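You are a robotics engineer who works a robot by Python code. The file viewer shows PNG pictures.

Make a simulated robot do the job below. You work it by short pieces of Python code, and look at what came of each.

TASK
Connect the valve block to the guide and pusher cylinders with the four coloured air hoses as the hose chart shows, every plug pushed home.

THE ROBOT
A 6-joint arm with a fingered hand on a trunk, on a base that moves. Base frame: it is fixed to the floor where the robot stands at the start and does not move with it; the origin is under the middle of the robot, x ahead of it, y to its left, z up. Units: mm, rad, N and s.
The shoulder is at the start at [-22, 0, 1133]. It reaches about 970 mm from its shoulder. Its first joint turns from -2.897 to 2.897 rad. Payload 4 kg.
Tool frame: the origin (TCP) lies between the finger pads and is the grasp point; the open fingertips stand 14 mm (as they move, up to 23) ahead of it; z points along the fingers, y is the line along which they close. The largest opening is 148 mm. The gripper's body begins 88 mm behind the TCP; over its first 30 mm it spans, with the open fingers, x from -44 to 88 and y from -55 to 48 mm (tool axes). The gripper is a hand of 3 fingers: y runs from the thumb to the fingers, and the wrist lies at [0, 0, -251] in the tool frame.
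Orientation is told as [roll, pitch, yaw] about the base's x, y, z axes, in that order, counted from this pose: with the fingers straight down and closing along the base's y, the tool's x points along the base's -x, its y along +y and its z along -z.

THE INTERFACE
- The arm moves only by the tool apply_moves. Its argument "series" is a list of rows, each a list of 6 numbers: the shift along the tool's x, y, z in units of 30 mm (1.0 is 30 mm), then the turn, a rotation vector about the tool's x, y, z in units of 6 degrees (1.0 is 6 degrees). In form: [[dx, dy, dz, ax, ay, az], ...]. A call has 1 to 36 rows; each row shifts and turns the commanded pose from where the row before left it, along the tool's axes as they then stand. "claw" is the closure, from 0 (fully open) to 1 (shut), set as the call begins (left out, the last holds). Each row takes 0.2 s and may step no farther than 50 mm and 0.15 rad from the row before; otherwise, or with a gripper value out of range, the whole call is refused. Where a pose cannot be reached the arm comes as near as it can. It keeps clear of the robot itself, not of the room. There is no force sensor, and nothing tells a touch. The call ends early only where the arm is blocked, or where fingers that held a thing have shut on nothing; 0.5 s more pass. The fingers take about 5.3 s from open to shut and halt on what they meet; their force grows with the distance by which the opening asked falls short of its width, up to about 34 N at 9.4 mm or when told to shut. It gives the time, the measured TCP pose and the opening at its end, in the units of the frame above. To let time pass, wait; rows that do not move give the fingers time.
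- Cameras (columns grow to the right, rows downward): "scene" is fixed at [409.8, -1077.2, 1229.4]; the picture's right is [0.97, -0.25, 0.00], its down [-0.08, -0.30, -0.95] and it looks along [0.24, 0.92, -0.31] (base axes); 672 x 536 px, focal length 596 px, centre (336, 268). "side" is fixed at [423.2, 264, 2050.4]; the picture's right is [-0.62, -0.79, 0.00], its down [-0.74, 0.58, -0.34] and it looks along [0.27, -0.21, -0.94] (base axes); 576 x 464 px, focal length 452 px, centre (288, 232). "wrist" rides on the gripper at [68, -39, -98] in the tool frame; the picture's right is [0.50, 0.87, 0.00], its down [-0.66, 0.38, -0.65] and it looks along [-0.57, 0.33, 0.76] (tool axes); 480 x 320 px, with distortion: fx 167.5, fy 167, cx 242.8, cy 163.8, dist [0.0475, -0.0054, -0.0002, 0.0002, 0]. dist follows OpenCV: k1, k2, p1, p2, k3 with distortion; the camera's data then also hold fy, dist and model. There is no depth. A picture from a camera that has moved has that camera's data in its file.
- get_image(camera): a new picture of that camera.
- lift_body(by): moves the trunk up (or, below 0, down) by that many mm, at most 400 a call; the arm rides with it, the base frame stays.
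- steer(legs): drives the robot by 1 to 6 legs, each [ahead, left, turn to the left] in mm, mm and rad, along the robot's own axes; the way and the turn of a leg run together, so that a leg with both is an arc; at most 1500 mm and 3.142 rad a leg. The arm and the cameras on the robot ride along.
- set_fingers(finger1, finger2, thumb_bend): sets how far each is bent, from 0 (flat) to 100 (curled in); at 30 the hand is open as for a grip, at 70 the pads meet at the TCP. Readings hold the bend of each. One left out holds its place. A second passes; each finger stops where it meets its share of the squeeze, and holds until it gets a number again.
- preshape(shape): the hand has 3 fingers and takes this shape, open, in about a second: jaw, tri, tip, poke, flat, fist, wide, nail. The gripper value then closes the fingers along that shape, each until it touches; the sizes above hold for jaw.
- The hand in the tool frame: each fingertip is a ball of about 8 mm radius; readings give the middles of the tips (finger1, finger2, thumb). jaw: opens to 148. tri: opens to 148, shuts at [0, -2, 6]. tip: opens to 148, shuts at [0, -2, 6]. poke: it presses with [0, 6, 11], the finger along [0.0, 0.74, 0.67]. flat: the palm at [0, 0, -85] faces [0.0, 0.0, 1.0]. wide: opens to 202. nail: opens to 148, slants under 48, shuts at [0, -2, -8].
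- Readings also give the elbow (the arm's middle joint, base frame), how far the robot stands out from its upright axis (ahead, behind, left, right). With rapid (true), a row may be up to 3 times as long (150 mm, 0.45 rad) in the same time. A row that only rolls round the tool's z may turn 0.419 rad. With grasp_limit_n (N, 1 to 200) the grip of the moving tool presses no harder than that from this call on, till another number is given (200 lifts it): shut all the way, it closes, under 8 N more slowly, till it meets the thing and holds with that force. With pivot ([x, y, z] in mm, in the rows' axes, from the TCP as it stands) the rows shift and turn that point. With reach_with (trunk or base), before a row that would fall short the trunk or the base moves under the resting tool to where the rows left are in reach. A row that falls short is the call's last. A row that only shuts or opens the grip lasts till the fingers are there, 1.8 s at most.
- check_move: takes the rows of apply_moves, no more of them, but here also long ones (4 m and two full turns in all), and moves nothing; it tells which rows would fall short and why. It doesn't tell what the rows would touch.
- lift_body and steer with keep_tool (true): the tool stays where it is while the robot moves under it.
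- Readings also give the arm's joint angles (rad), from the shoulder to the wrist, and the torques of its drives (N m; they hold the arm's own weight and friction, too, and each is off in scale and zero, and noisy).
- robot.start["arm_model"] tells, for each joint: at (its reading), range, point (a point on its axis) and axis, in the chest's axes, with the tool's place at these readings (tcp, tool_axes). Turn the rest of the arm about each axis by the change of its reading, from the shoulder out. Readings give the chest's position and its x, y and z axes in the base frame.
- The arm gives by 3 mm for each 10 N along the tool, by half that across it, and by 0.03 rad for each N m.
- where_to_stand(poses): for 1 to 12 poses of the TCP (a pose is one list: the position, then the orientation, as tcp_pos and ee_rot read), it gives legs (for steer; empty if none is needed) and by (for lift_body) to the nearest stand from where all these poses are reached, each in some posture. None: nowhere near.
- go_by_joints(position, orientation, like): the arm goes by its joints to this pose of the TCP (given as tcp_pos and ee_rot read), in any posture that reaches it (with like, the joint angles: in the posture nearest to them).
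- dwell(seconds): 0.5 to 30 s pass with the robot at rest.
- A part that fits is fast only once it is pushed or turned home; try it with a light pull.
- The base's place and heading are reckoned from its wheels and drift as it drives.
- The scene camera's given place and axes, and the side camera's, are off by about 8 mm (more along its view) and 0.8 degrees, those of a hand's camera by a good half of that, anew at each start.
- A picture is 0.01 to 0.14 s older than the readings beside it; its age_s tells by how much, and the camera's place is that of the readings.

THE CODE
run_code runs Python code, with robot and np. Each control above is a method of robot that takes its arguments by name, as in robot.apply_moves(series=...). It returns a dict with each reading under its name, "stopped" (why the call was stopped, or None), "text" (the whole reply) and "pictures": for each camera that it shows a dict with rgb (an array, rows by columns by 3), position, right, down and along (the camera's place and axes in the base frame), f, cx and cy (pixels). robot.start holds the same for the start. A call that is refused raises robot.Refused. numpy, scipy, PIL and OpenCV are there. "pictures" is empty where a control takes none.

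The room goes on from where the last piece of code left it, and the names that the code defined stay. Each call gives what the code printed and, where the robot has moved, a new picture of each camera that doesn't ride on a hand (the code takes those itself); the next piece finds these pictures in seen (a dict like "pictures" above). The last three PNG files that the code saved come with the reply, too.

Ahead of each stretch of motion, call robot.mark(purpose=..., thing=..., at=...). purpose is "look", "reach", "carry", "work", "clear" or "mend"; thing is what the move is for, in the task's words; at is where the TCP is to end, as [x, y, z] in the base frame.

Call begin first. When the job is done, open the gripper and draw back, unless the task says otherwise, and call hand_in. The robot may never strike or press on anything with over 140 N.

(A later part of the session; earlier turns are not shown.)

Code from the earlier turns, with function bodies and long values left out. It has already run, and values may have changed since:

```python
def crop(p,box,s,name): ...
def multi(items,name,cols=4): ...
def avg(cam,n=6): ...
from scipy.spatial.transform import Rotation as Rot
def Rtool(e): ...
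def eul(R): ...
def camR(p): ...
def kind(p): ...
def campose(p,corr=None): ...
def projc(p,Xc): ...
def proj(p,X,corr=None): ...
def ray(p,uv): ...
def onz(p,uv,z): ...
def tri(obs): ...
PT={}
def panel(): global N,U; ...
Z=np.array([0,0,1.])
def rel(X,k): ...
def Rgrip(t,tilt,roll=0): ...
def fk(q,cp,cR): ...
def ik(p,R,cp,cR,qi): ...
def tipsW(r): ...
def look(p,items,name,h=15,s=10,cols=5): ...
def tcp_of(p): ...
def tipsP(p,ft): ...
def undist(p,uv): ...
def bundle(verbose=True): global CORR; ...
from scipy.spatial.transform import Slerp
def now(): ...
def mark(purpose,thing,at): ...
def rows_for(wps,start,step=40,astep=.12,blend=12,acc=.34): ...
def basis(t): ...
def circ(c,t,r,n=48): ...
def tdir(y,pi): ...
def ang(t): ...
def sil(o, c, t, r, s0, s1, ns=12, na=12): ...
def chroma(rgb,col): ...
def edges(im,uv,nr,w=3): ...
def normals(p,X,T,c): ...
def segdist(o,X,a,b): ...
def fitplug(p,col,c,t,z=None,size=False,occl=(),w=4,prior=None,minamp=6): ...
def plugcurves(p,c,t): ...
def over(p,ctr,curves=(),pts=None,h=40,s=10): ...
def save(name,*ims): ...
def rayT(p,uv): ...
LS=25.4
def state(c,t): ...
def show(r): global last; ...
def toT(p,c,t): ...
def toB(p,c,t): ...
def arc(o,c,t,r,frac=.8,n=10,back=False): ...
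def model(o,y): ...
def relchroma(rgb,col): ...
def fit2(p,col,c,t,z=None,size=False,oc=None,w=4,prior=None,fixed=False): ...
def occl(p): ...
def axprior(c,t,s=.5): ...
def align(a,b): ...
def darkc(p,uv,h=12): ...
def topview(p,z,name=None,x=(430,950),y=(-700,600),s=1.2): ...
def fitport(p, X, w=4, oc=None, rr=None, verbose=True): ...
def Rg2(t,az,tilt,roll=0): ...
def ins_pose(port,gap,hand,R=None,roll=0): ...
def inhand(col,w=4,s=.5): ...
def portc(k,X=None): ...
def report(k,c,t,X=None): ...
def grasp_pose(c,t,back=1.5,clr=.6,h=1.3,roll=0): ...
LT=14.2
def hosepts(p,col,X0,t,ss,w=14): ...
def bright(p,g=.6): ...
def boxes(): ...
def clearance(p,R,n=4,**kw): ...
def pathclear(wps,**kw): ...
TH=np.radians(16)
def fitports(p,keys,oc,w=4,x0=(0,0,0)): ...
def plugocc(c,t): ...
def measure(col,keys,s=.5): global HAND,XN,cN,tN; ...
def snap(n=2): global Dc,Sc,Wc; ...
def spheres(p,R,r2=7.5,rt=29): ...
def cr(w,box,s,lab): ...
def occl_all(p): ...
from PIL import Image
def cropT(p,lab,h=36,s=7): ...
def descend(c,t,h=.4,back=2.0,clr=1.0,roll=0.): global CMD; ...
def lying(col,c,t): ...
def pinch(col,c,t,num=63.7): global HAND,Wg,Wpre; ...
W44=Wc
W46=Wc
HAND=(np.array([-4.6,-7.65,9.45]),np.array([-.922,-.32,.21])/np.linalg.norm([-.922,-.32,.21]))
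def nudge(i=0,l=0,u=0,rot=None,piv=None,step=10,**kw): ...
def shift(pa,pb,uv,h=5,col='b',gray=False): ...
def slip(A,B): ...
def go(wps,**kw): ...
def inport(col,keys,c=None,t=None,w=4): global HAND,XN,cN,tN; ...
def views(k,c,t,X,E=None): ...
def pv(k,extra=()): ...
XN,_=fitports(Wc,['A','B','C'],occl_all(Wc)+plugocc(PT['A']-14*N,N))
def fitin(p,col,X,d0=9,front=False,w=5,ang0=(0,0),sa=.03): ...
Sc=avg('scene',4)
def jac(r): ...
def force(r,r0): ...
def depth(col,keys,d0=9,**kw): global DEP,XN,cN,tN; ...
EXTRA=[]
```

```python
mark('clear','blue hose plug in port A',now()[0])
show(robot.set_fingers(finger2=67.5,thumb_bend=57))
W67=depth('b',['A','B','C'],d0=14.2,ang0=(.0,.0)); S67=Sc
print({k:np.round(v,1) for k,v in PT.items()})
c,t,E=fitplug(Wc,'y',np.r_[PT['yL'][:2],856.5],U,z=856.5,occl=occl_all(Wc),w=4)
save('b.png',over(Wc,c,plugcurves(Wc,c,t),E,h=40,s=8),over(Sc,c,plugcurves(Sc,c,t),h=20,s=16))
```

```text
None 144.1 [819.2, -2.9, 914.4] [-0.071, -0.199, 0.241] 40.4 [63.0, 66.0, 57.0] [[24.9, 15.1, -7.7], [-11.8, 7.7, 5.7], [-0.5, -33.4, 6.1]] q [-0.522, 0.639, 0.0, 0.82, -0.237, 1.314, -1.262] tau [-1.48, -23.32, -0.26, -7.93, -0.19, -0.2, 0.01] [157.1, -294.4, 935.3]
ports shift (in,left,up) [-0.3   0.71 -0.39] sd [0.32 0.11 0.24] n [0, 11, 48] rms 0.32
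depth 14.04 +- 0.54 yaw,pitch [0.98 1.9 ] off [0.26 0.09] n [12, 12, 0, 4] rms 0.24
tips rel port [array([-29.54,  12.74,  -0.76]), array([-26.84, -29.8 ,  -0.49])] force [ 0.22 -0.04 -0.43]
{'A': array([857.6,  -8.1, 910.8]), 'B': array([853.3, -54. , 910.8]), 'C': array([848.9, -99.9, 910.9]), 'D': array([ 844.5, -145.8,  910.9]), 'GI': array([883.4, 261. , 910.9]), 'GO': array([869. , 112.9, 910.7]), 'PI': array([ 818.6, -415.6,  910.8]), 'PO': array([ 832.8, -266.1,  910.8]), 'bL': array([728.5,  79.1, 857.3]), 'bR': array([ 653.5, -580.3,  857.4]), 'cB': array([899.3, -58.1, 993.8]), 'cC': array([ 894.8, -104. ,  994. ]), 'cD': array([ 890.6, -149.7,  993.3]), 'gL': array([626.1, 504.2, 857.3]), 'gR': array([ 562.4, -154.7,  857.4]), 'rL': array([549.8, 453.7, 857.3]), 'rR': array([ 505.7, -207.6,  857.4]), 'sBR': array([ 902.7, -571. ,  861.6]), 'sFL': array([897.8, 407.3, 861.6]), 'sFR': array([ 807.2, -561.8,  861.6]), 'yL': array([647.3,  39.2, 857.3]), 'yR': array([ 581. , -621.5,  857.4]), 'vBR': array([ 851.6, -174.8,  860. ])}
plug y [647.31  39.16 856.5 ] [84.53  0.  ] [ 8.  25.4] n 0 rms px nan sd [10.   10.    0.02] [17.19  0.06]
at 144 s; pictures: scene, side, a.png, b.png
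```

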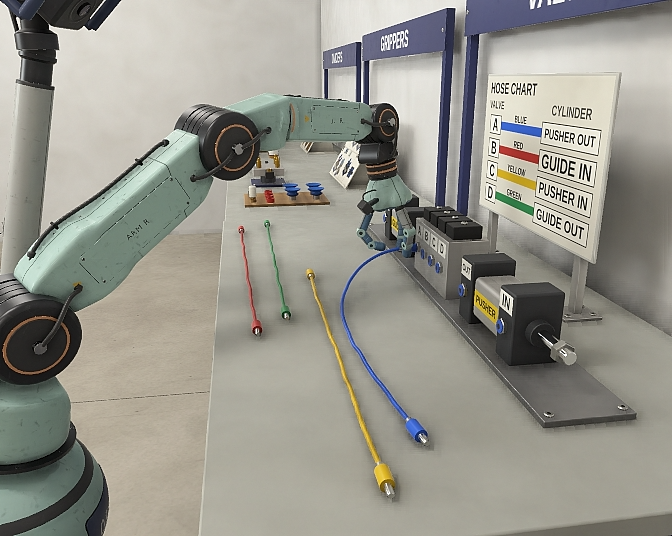

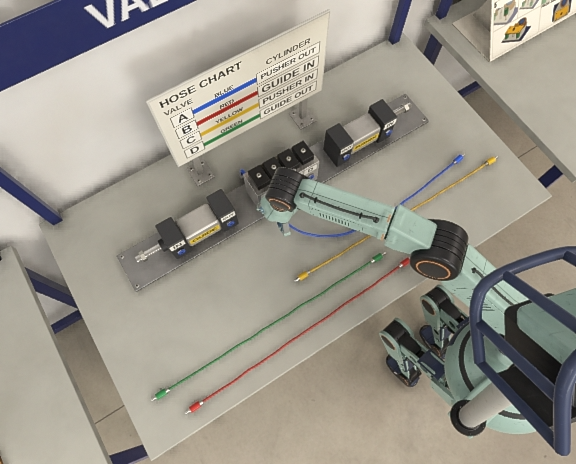

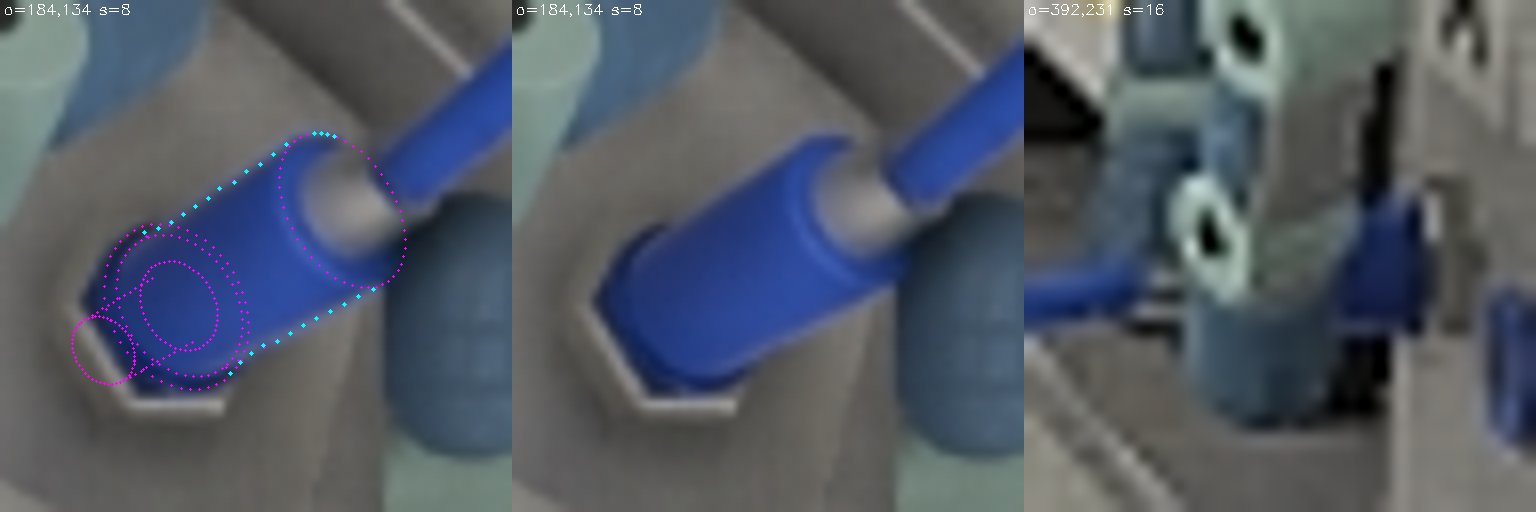

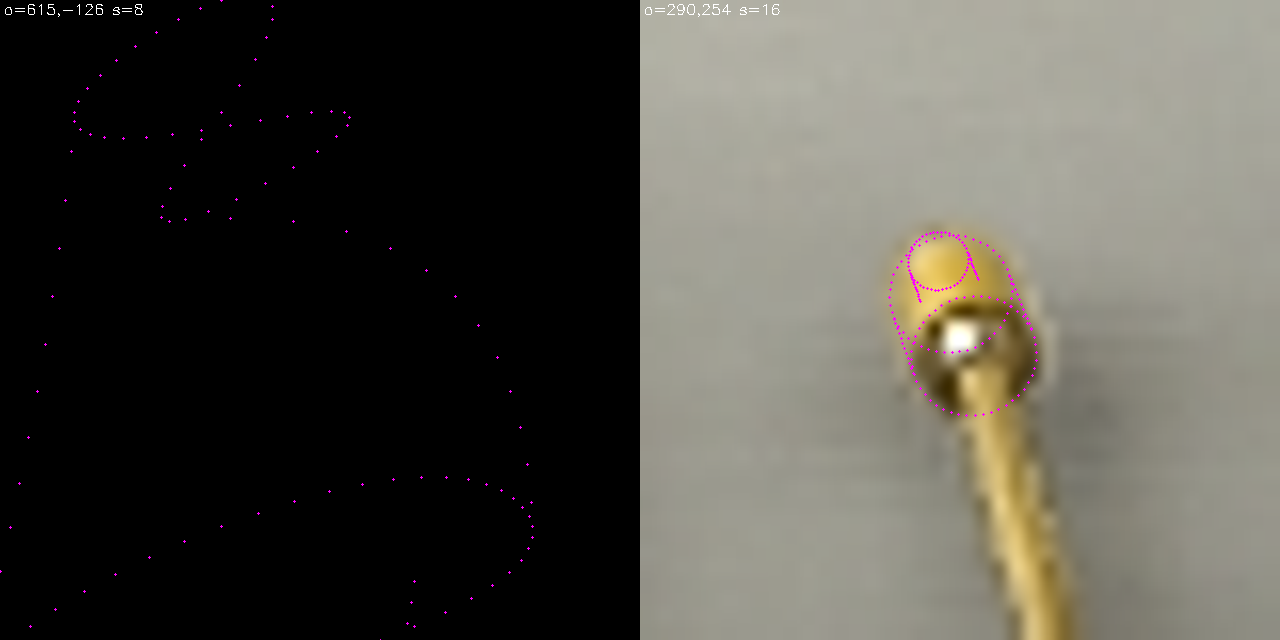

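```python
GC=np.array([-3.9,-14.2,10.3])
def gpose(c,t,up=0):
    t=t*[1,1,0]; t=t/np.linalg.norm(t); R=Rg2(t,195,TH,0.); return c-R@GC+up*Z,R
print(TH)
cy=np.r_[PT['yL'][:2],856.4]
CMD=now(); p,R=CMD
ph,Rh=gpose(cy,U,17)
def rmid(R1,R2,f): return Slerp([0,1],Rot.from_matrix([R1,R2]))(f).as_matrix()
wps=[(p+Z*28-N*4+U*3,R),(ph*.75+p*.25+Z*45,rmid(R,Rh,.8)),(ph,Rh)]
print(pathclear(wps,rt=33,r2=14))
mark('reach','yellow hose plug',gpose(cy,U)[0])
go(wps,step=45,astep=.14,blend=10)
show(robot.set_fingers(finger2=70.3))
COL='y'; c1,t1=lying('y',cy,U)
```

```text
0.2792526803190927
(17.2, 'F2dip', 'A')
None 147.3 [634.3, 29.3, 882.0] [-0.075, -0.269, 1.743] 41.3 [63.0, 67.0, 57.0] [[24.9, 15.1, -7.7], [-12.0, 7.3, 5.6], [0.1, -34.1, 5.5]] q [-0.581, 0.227, 0.0, 1.651, 0.122, 0.906, -2.813] tau [-1.08, -17.2, -0.32, -7.85, 0.23, -0.11, 0.03] [157.1, -294.3, 935.3]
14 rows; err [ 0.99 -2.56  0.51] [-0.06 -0.13  0.03]
None 148.2 [634.6, 29.3, 882.3] [-0.074, -0.269, 1.741] 41.3 [63.0, 70.0, 57.0] [[24.9, 15.1, -7.7], [-6.8, 4.7, 6.0], [0.1, -34.1, 5.5]] q [-0.581, 0.227, 0.0, 1.649, 0.122, 0.908, -2.812] tau [-1.0, -17.11, -0.22, -7.57, 0.16, -0.22, -0.01] [157.1, -294.4, 935.3]
plug y [647.36  38.15 855.65] [84.37  0.  ] [ 8.  25.4] n 40 rms px 0.09 sd [0.13 0.44 0.41] [0.39 0.11]
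tips rel plug (fwd,left,up) [array([-40.57,  19.39,  26.18]), array([-4.78, 17.6 , 22.16]), array([ -1.61, -21.66,  23.63])]
in tool (free depth) (array([ -0.77, -11.88,  28.64]), array([-0.93, -0.25,  0.27]))
at 148 s; pictures: scene, side, a.png
```

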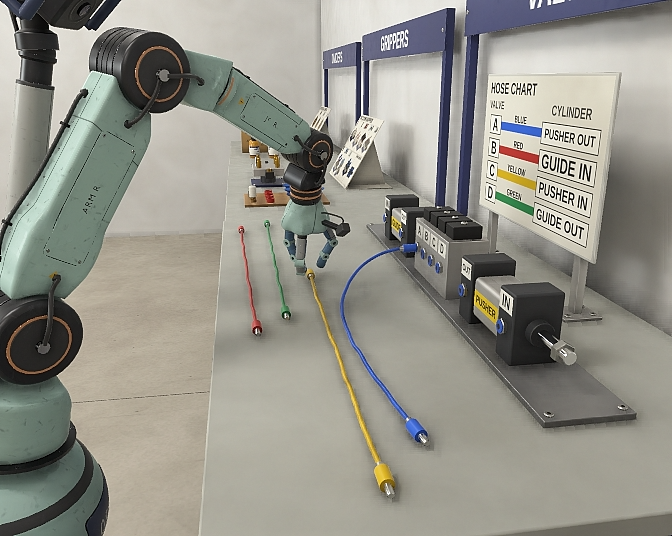

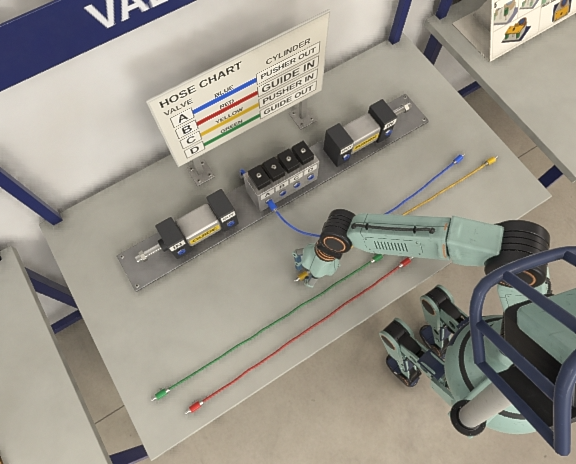

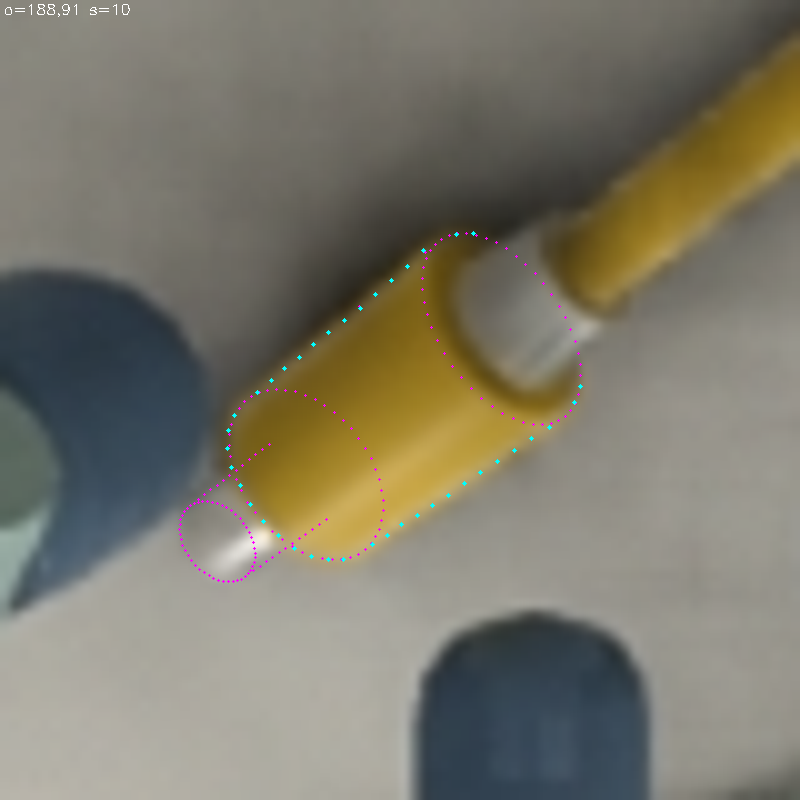

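```python
ZL=856.35
def lying(col,c,t,sz=.5):
    snap(); c0,t0,E=fitplug(Wc,col,c,t,occl=occl_all(Wc)+EXTRA,w=5,prior=lambda y:[y[4]/.002])
    c1,t1,E=fitplug(Wc,col,c0,t0,occl=occl_all(Wc)+EXTRA,w=2,prior=lambda y:[y[4]/.002,(y[2]-ZL)/sz]); state(c1,t1); print('in tool free',toT(Wc,c0,t0)[0],'fused',toT(Wc,c1,t1))
    save('a.png',over(Wc,c1,plugcurves(Wc,c1,t1),E,h=36,s=7),cropT(Wc,'now'),cropT(W44,'W44')); return c1,t1
def relto(pg,Rg):
    p,R=now(); return CMD[0]+pg-p,Rg@R.T@CMD[1]
c1,t1=lying('y',c1,t1)
go([relto(*gpose(c1,t1))],step=12)
c1,t1=lying('y',c1,t1)
```

```text
plug y [647.31  38.3  855.53] [84.43  0.  ] [ 8.  25.4] n 40 rms px 0.11 sd [0.13 0.44 0.42] [0.4  0.11]
plug y [647.4   38.01 855.8 ] [84.45 -0.  ] [ 8.  25.4] n 40 rms px 0.12 sd [0.12 0.4  0.38] [0.4  0.11]
tips rel plug (fwd,left,up) [array([-40.41,  19.51,  26.02]), array([-4.61, 17.66, 22.01]), array([ -1.5 , -21.6 ,  23.48])]
in tool free [ -0.88 -11.85  28.79] fused (array([ -0.67, -11.91,  28.45]), array([-0.93, -0.25,  0.27]))
None 149.4 [633.7, 29.8, 865.4] [-0.074, -0.269, 1.741] 41.3 [63.0, 70.0, 57.0] [[24.9, 15.1, -7.7], [-6.8, 4.7, 6.0], [0.1, -34.1, 5.5]] q [-0.579, 0.244, 0.0, 1.679, 0.127, 0.862, -2.822] tau [-1.67, -17.28, -0.13, -7.28, 0.06, -0.29, 0.03] [157.0, -294.4, 935.3]
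4 rows; err [ 0.7  -2.41  1.09] [-0.13 -0.2  -0.2 ]
plug y [647.07  38.8  856.03] [83.85 -0.01] [ 8.  25.4] n 40 rms px 0.14 sd [0.13 0.47 0.35] [0.39 0.12]
plug y [647.09  38.64 856.14] [83.86 -0.01] [ 8.  25.4] n 40 rms px 0.14 sd [0.11 0.41 0.3 ] [0.39 0.12]
tips rel plug (fwd,left,up) [array([-39.6 ,  20.73,   7.43]), array([-3.79, 19.18,  3.42]), array([ -0.36, -20.06,   4.91])]
in tool free [ -4.41 -14.49  10.47] fused (array([ -4.28, -14.5 ,  10.33]), array([-0.93, -0.26,  0.27]))
at 149 s; pictures: scene, side, a.png
```

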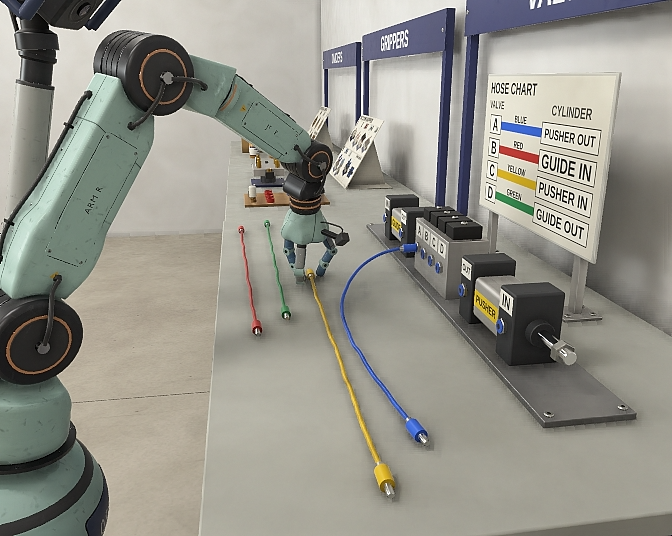

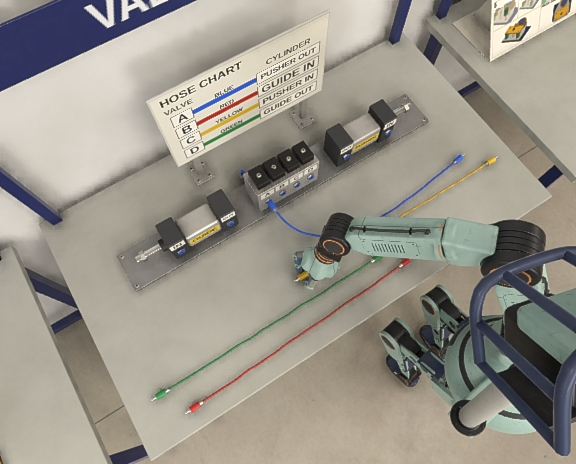

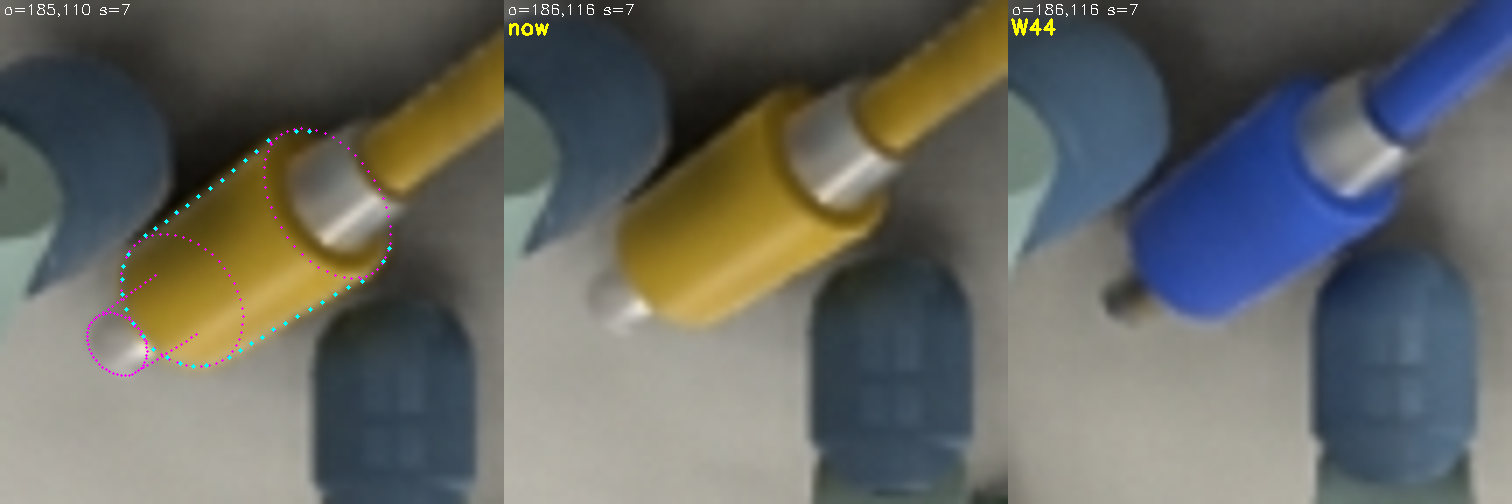

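```python
HAND0=(np.array([-5.0,-7.6,9.3]),np.array([-.905,-.32,.272])/np.linalg.norm([-.905,-.32,.272]))
def pinch(col,num=63.7):
    global HAND
    p0=now()[0]; r=robot.set_fingers(thumb_bend=num); show(r); snap(); best=None
    for dy in(0,-4.5):
        cp,tp=toB(Wc,HAND0[0]+[0,dy,0],HAND0[1]); a0=ang(tp)
        c,t,E=fitplug(Wc,col,cp,tp,occl=occl_all(Wc)+EXTRA,w=4,prior=lambda y:[((y[:3]-cp)@tp)/1.5,(y[3]-a0[0])/.08,(y[4]-a0[1])/.04])
        if best is None or len(E)>len(best[2]): best=(c,t,E)
    c,t,E=best; state(c,t); HAND=toT(Wc,c,t); print('HAND',HAND,'tcp moved',tcp_of(Wc)[0]-p0,'d',np.linalg.norm(np.subtract(*r['fingertips'][1:])))
    save('a.png',over(Wc,c,plugcurves(Wc,c,t),E,h=36,s=7),cropT(Wc,'now'),cropT(W46,'W46'))
pinch('y')
```

```text
None 150.7 [632.9, 30.0, 865.0] [-0.075, -0.269, 1.741] 29.7 [63.0, 68.0, 64.0] [[24.9, 15.1, -7.7], [-8.8, 6.6, 8.2], [0.0, -19.9, 5.8]] q [-0.579, 0.243, 0.0, 1.677, 0.127, 0.862, -2.822] tau [-1.04, -16.63, -0.07, -6.48, 0.08, -0.01, 0.01] [157.0, -294.4, 935.3]
plug y [640.09  38.55 857.92] [81.04  0.18] [ 8.  25.4] n 22 rms px 0.2 sd [0.34 0.71 0.61] [1.11 1.45]
plug y [640.    38.81 857.72] [80.88  0.39] [ 8.  25.4] n 21 rms px 0.18 sd [0.33 0.69 0.61] [1.09 1.46]
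tips rel plug (fwd,left,up) [array([-39.66,  10.8 ,   8.58]), array([-1.98, 13.46,  2.73]), array([ -2.62, -14.5 ,   4.6 ])]
HAND (array([-5.7 , -6.59, 11.16]), array([-0.91, -0.3 ,  0.27])) tcp moved [ 1.02 -0.46  2.79] d 28.025880896057487
at 151 s; pictures: scene, side, a.png
```

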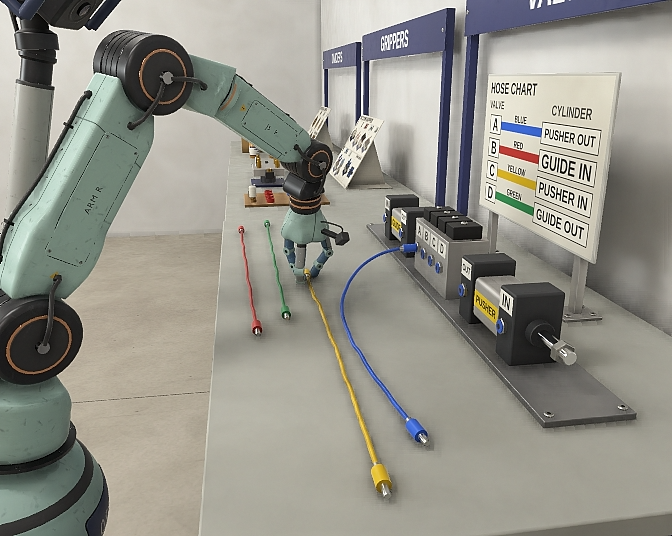

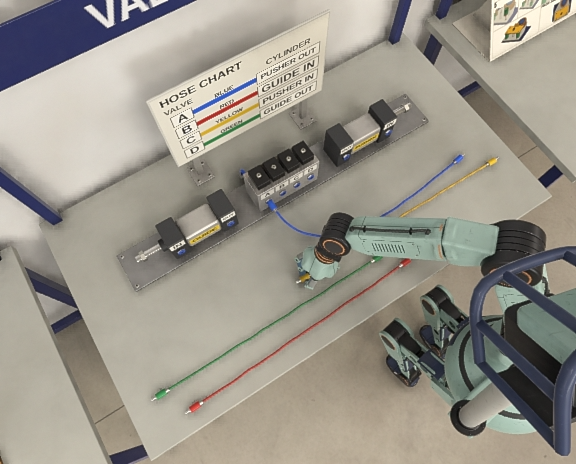

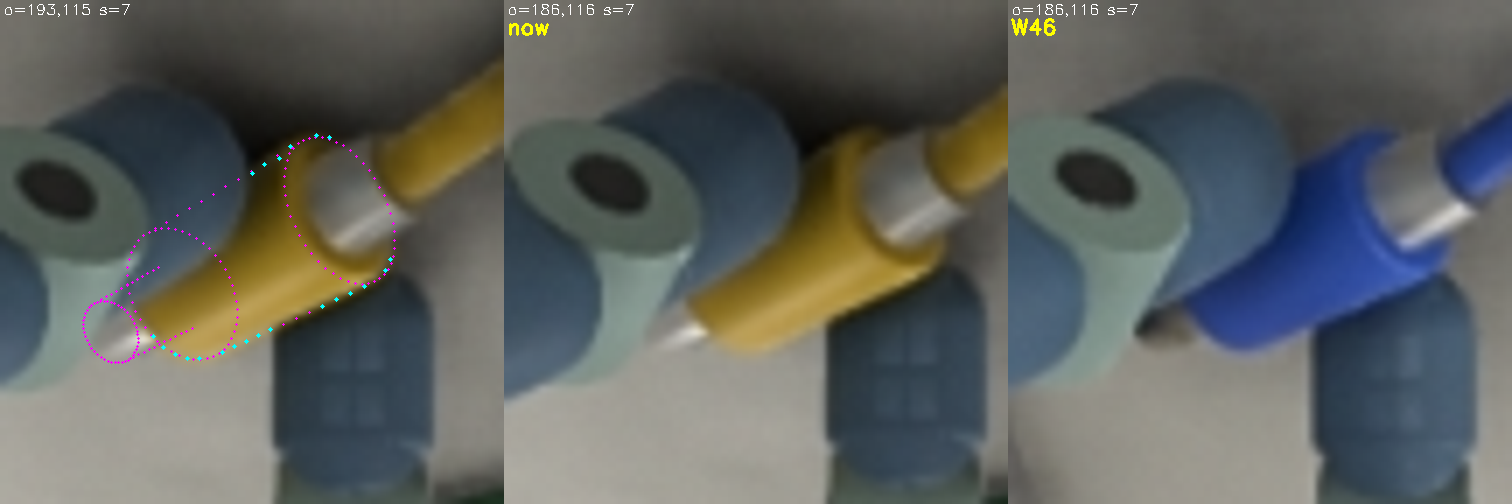

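```python
p,R=CMD
mark('carry','yellow hose plug',ins_pose(PT['C'],3,HAND)[0])
go([(p+[0,0,8],R)],step=12)
def held(col):
    global HAND
    snap(); c,t,E=inhand(col,s=1.5); HAND=toT(Wc,c,t); print('d',np.linalg.norm(np.subtract(*last['fingertips'][1:])))
    save('a.png',over(Wc,c,plugcurves(Wc,c,t),E,h=36,s=7),cropT(Wc,'now'),over(Sc,c,h=18,s=14)); return Wc
W70=held('y')
```

```text
None 151.4 [632.3, 30.5, 873.4] [-0.075, -0.269, 1.741] 30.5 [63.0, 69.0, 64.0] [[24.9, 15.1, -7.7], [-8.1, 5.3, 7.8], [0.0, -19.9, 5.8]] q [-0.585, 0.234, 0.0, 1.669, 0.124, 0.88, -2.813] tau [-1.07, -16.42, -0.4, -7.67, 0.18, -0.14, 0.02] [157.0, -294.4, 935.3]
2 rows; err [ 0.1  -1.61  0.83] [-0.12 -0.28 -0.19]
plug y [639.79  40.15 862.78] [80.91  0.6 ] [ 8.  25.4] n 19 rms px 0.08 sd [0.33 0.67 0.64] [1.17 1.72]
tips rel plug (fwd,left,up) [array([-40.16,  11.93,   8.95]), array([-2.88, 13.22,  3.11]), array([ -3.08, -13.27,   4.77])]
in hand (array([-5.78, -7.91, 11.39]), array([-0.91, -0.31,  0.26]))
d 26.545244395183104
at 151 s; pictures: scene, side, a.png
```

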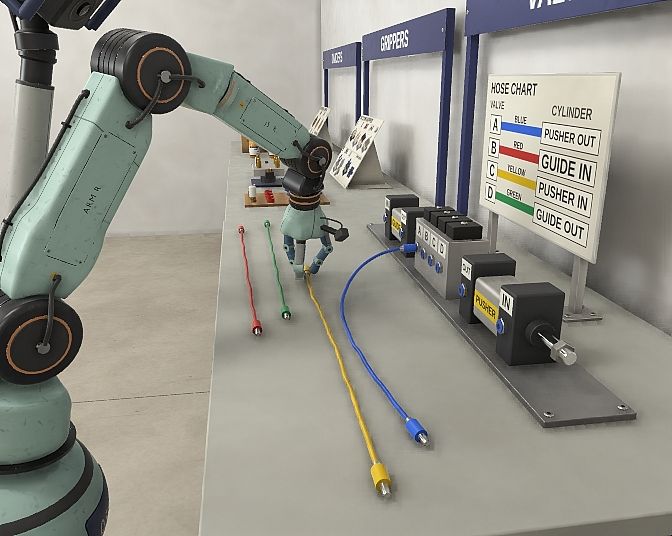

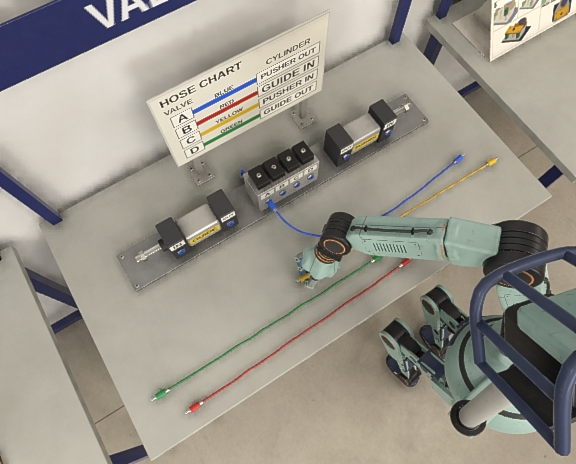

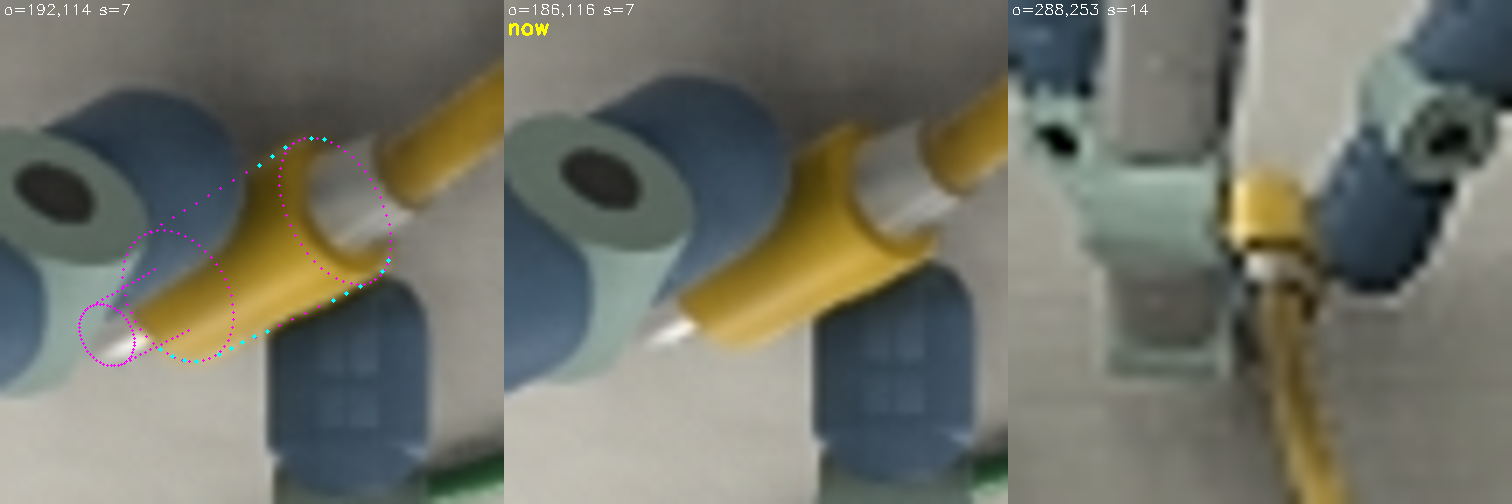

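```python
def cpose(c,yaw,hand=None,pitch=0):
    cT,tT=hand or HAND; t=tdir(np.radians(yaw),np.radians(pitch))
    R=Rg2(t,np.degrees(np.arctan2(tT[1],tT[0]))%360,np.arcsin(tT[2]),0); R=align(R@tT,t)@R
    return np.array(c,float)-R@cT,R
CMD=now()
go([cpose([700,25,882],42)],step=40,astep=.12)
W71=held('y'); slip(W70,W71)
```

```text
None 153.4 [687.9, 24.2, 892.0] [-0.077, -0.256, 1.069] 30.6 [63.0, 69.0, 64.0] [[24.9, 15.1, -7.7], [-8.1, 5.3, 7.8], [-0.3, -21.4, 6.3]] q [-0.6, 0.267, 0.0, 1.557, -0.098, 0.869, -2.007] tau [-1.66, -17.81, -0.14, -7.72, -0.02, -0.38, -0.06] [157.1, -294.3, 935.3]
8 rows; err [-0.45  1.2   0.52] [0.29 0.3  0.34]
plug y [699.91  27.5  881.24] [41.05  4.21] [ 8.  25.4] n 19 rms px 0.2 sd [0.25 0.84 0.75] [1.58 2.46]
tips rel plug (fwd,left,up) [array([-40.66,  10.46,  13.14]), array([-3.96, 12.55,  4.56]), array([ -2.56, -15.23,   6.  ])]
in hand (array([-6.68, -7.59, 12.87]), array([-0.92, -0.33,  0.19]))
d 27.85641757297589
rear shift: fwd mm 0.04 perp px (+ = up/left) -0.5
at 153 s; pictures: scene, side, a.png
```

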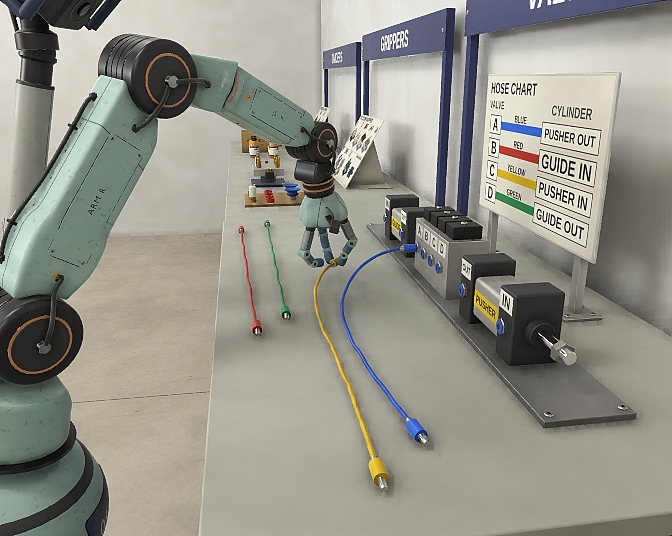

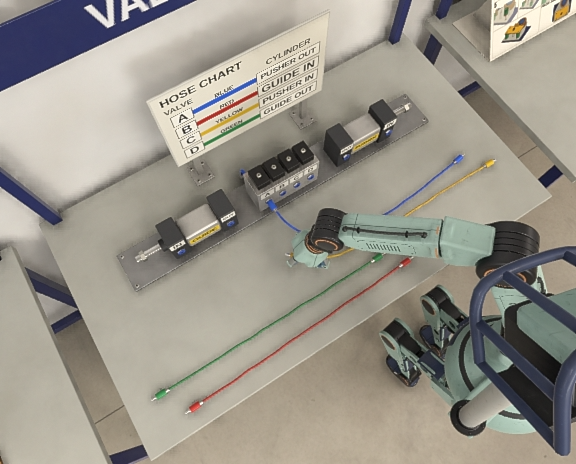

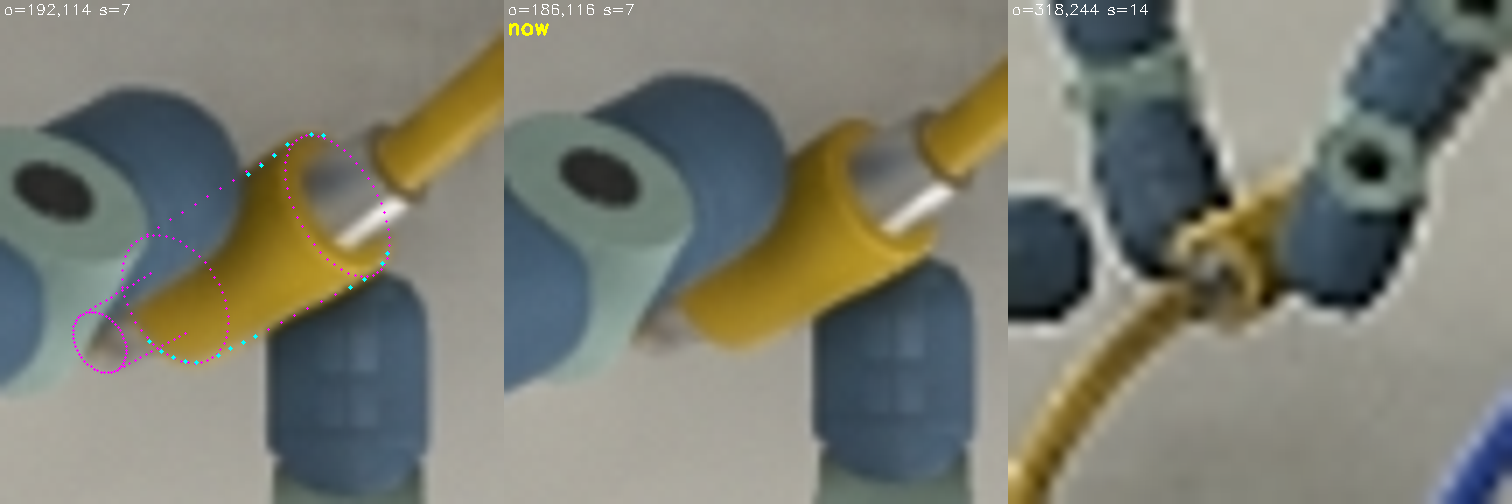

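```python
unit=lambda v:np.array(v,float)/np.linalg.norm(v)
HAND=(np.array([-5.7,-7.9,11.3]),unit([-.925,-.32,.19]))
pI,RI_=ins_pose(PT['C'],7,HAND); pH,_=ins_pose(PT['C'],-10,HAND,RI_); print(clearance(pH,RI_,rt=27,r2=13))
CMD=now()
wps=[cpose([728,10,922],28),cpose([778,-55,930],5),(pI-N*10+Z*2,RI_),(pI,RI_)]
print(pathclear(wps,rt=21,r2=9.5))
go(wps,step=36,astep=.12,blend=10)
EXTRA=[(PT['A'],PT['A']-N*34,9.)]
def measure(col,keys,s=.5):
    global HAND,cN,tN,XN
    snap(); cN,tN,E=inhand(col,w=5,s=s)
    XN,E2=fitports(Wc,keys,occl_all(Wc)+plugocc(cN,tN)+EXTRA)
    report(keys[0],cN,tN,XN); k=keys[0]; m=cN+tN*12
    save('a.png',over(Wc,m,plugcurves(Wc,cN,tN)+portc(k,XN),np.r_[E,E2],h=32,s=10),over(Wc,m,h=32,s=10))
    dX=PT[k]-XN
    save('b.png',over(Sc,m,plugcurves(Sc,cN+dX,tN)+portc(k,PT[k]),h=20,s=16),over(Sc,m,h=20,s=16)); assert len(E)>7,'plug lost'
    HAND=toT(Wc,cN,tN); return Wc
W72=measure('y',['C','D','B'],s=.3); S72=Sc
Image.fromarray(np.uint8(Wc['rgb'])).resize((960,640),Image.LANCZOS).save('c.png')
```

```text
[(4.7, 'F2pip', 'valve'), (6.7, 'F2dip', 'B'), (9.4, 'F2tip', 'C'), (9.5, 'F2dip', 'valve')]
(21.3, 'F2dip', 'B')
None 155.8 [806.8, -92.3, 919.6] [-0.065, -0.18, 0.241] 30.6 [63.0, 69.0, 64.0] [[24.9, 15.1, -7.7], [-8.1, 5.3, 7.8], [-0.3, -21.4, 6.3]] q [-0.389, 0.461, 0.0, 1.103, -0.187, 1.203, -1.377] tau [-1.12, -22.24, -0.36, -7.82, -0.21, -0.21, 0.02] [157.2, -294.3, 935.3]
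10 rows; err [ 1.42 -1.51 -1.43] [-0.31 -0.   -0.2 ]
plug y [816.77 -98.49 909.25] [-6.68 -0.11] [ 8.  25.4] n 21 rms px 0.18 sd [0.39 0.25 0.48] [1.25 1.9 ]
tips rel plug (fwd,left,up) [array([-39.89,  11.32,  11.76]), array([-3.19, 13.45,  3.17]), array([ -1.66, -14.3 ,   5.06])]
in hand (array([-5.84, -8.18, 11.56]), array([-0.92, -0.34,  0.19]))
ports shift (in,left,up) [ 0.42  0.35 -0.62] sd [0.22 0.08 0.19] n [16, 47, 0] rms 0.14
tip rel port (in,left,up) [-5.62 -2.6  -1.03] yaw,pitch off [-1.21 -0.11]
at 156 s; pictures: scene, side, a.png, b.png, c.png
```

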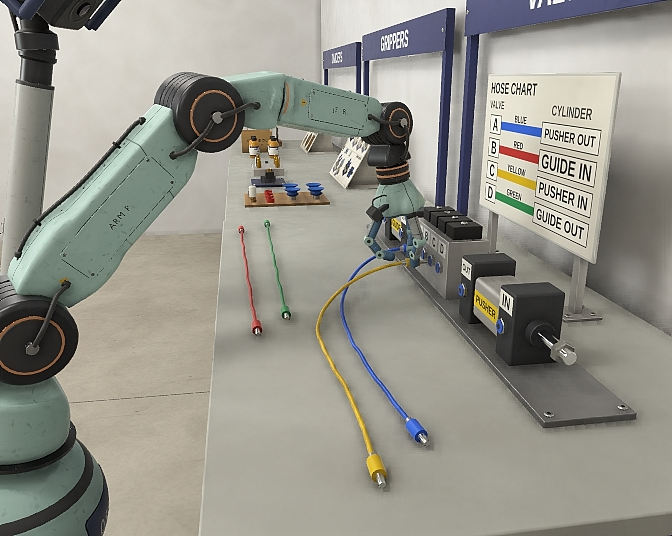

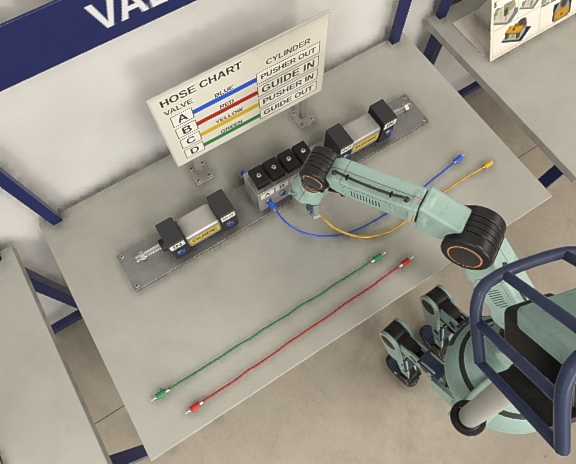

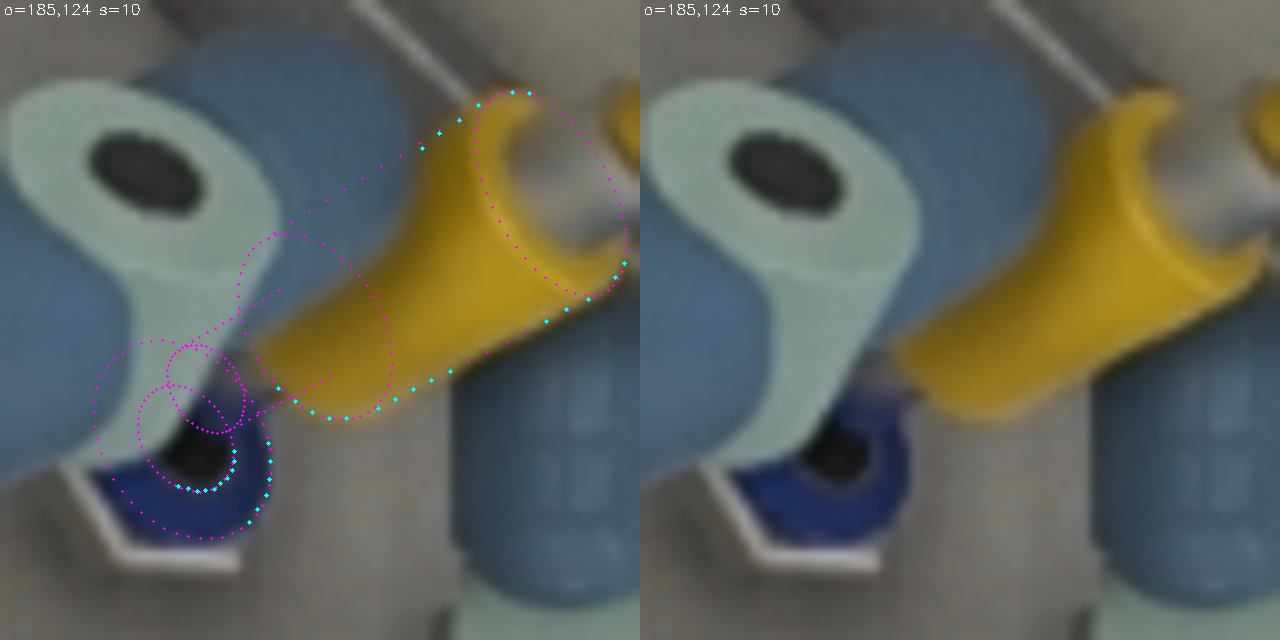

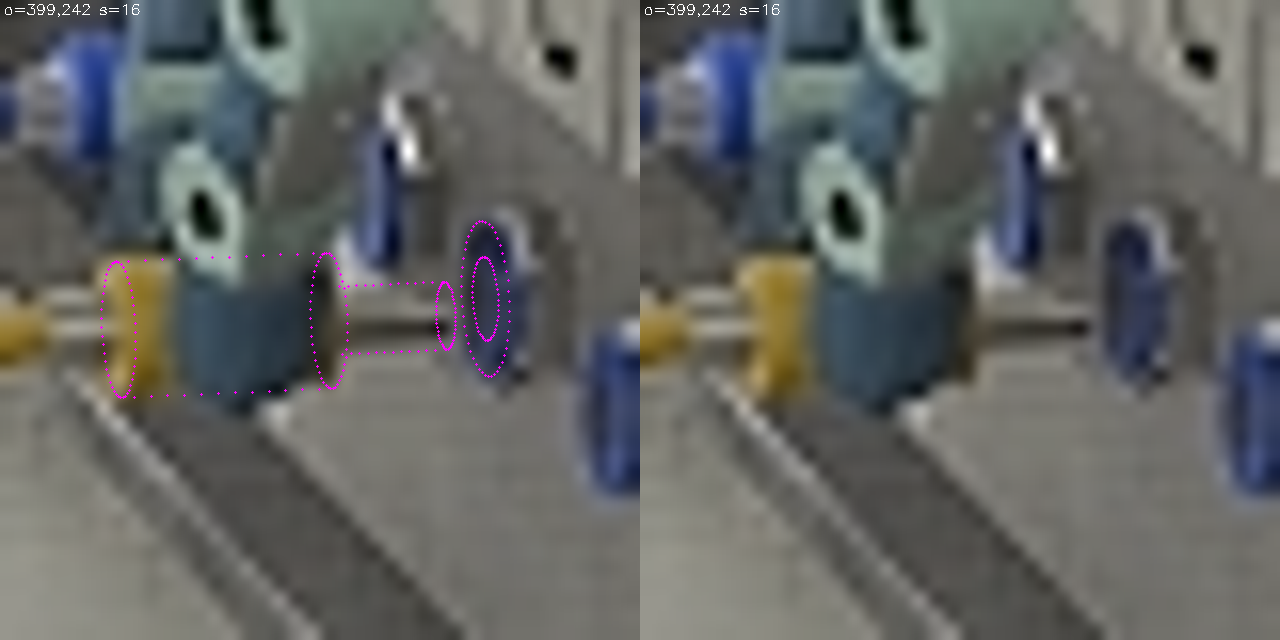

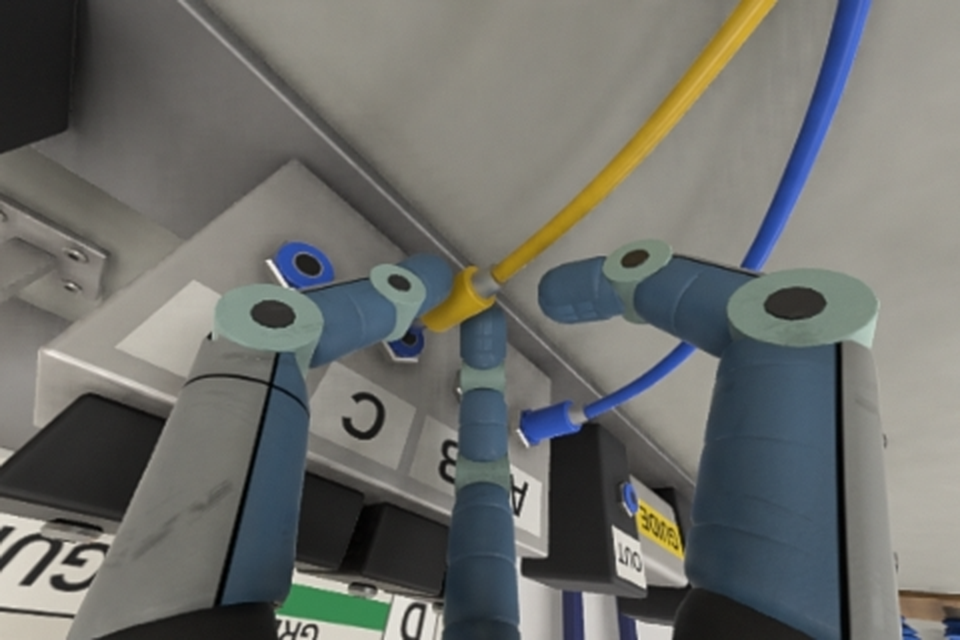

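```python
mark('work','yellow hose plug into valve port C',ins_pose(PT['C'],-7.5,HAND)[0])
tipN=lambda:cN+tN*(LS/2+LT)
nudge(4.2,2.6,1.0,rot=(0,0,1.0),piv=tipN())
W73=measure('y',['C','D'],s=.3); S73=Sc; slip(W72,W73)
```

```text
None 156.8 [812.3, -90.5, 921.9] [-0.067, -0.184, 0.256] 30.6 [63.0, 69.0, 64.0] [[24.9, 15.1, -7.7], [-8.1, 5.3, 7.8], [-0.3, -21.4, 6.3]] q [-0.387, 0.473, 0.0, 1.077, -0.183, 1.211, -1.398] tau [-0.83, -21.74, -0.19, -7.85, -0.1, -0.2, -0.03] [157.1, -294.3, 935.3]
2 rows; err [ 0.59 -1.06 -0.12] [-0.27 -0.14 -0.25]
plug y [820.44 -96.29 911.47] [-5.9   0.57] [ 8.  25.4] n 21 rms px 0.17 sd [0.3  0.22 0.39] [1.27 1.84]
tips rel plug (fwd,left,up) [array([-39.92,  11.14,  12.25]), array([-3.3 , 13.39,  3.33]), array([ -1.67, -14.36,   5.17])]
in hand (array([-5.93, -8.17, 11.68]), array([-0.92, -0.34,  0.18]))
ports shift (in,left,up) [-0.15  1.09  0.44] sd [0.28 0.08 0.26] n [4, 48] rms 0.15
tip rel port (in,left,up) [-1.6  -0.43  0.45] yaw,pitch off [-0.43  0.57]
rear shift: fwd mm 0.31 perp px (+ = up/left) 0.14
at 157 s; pictures: scene, side, a.png, b.png
```

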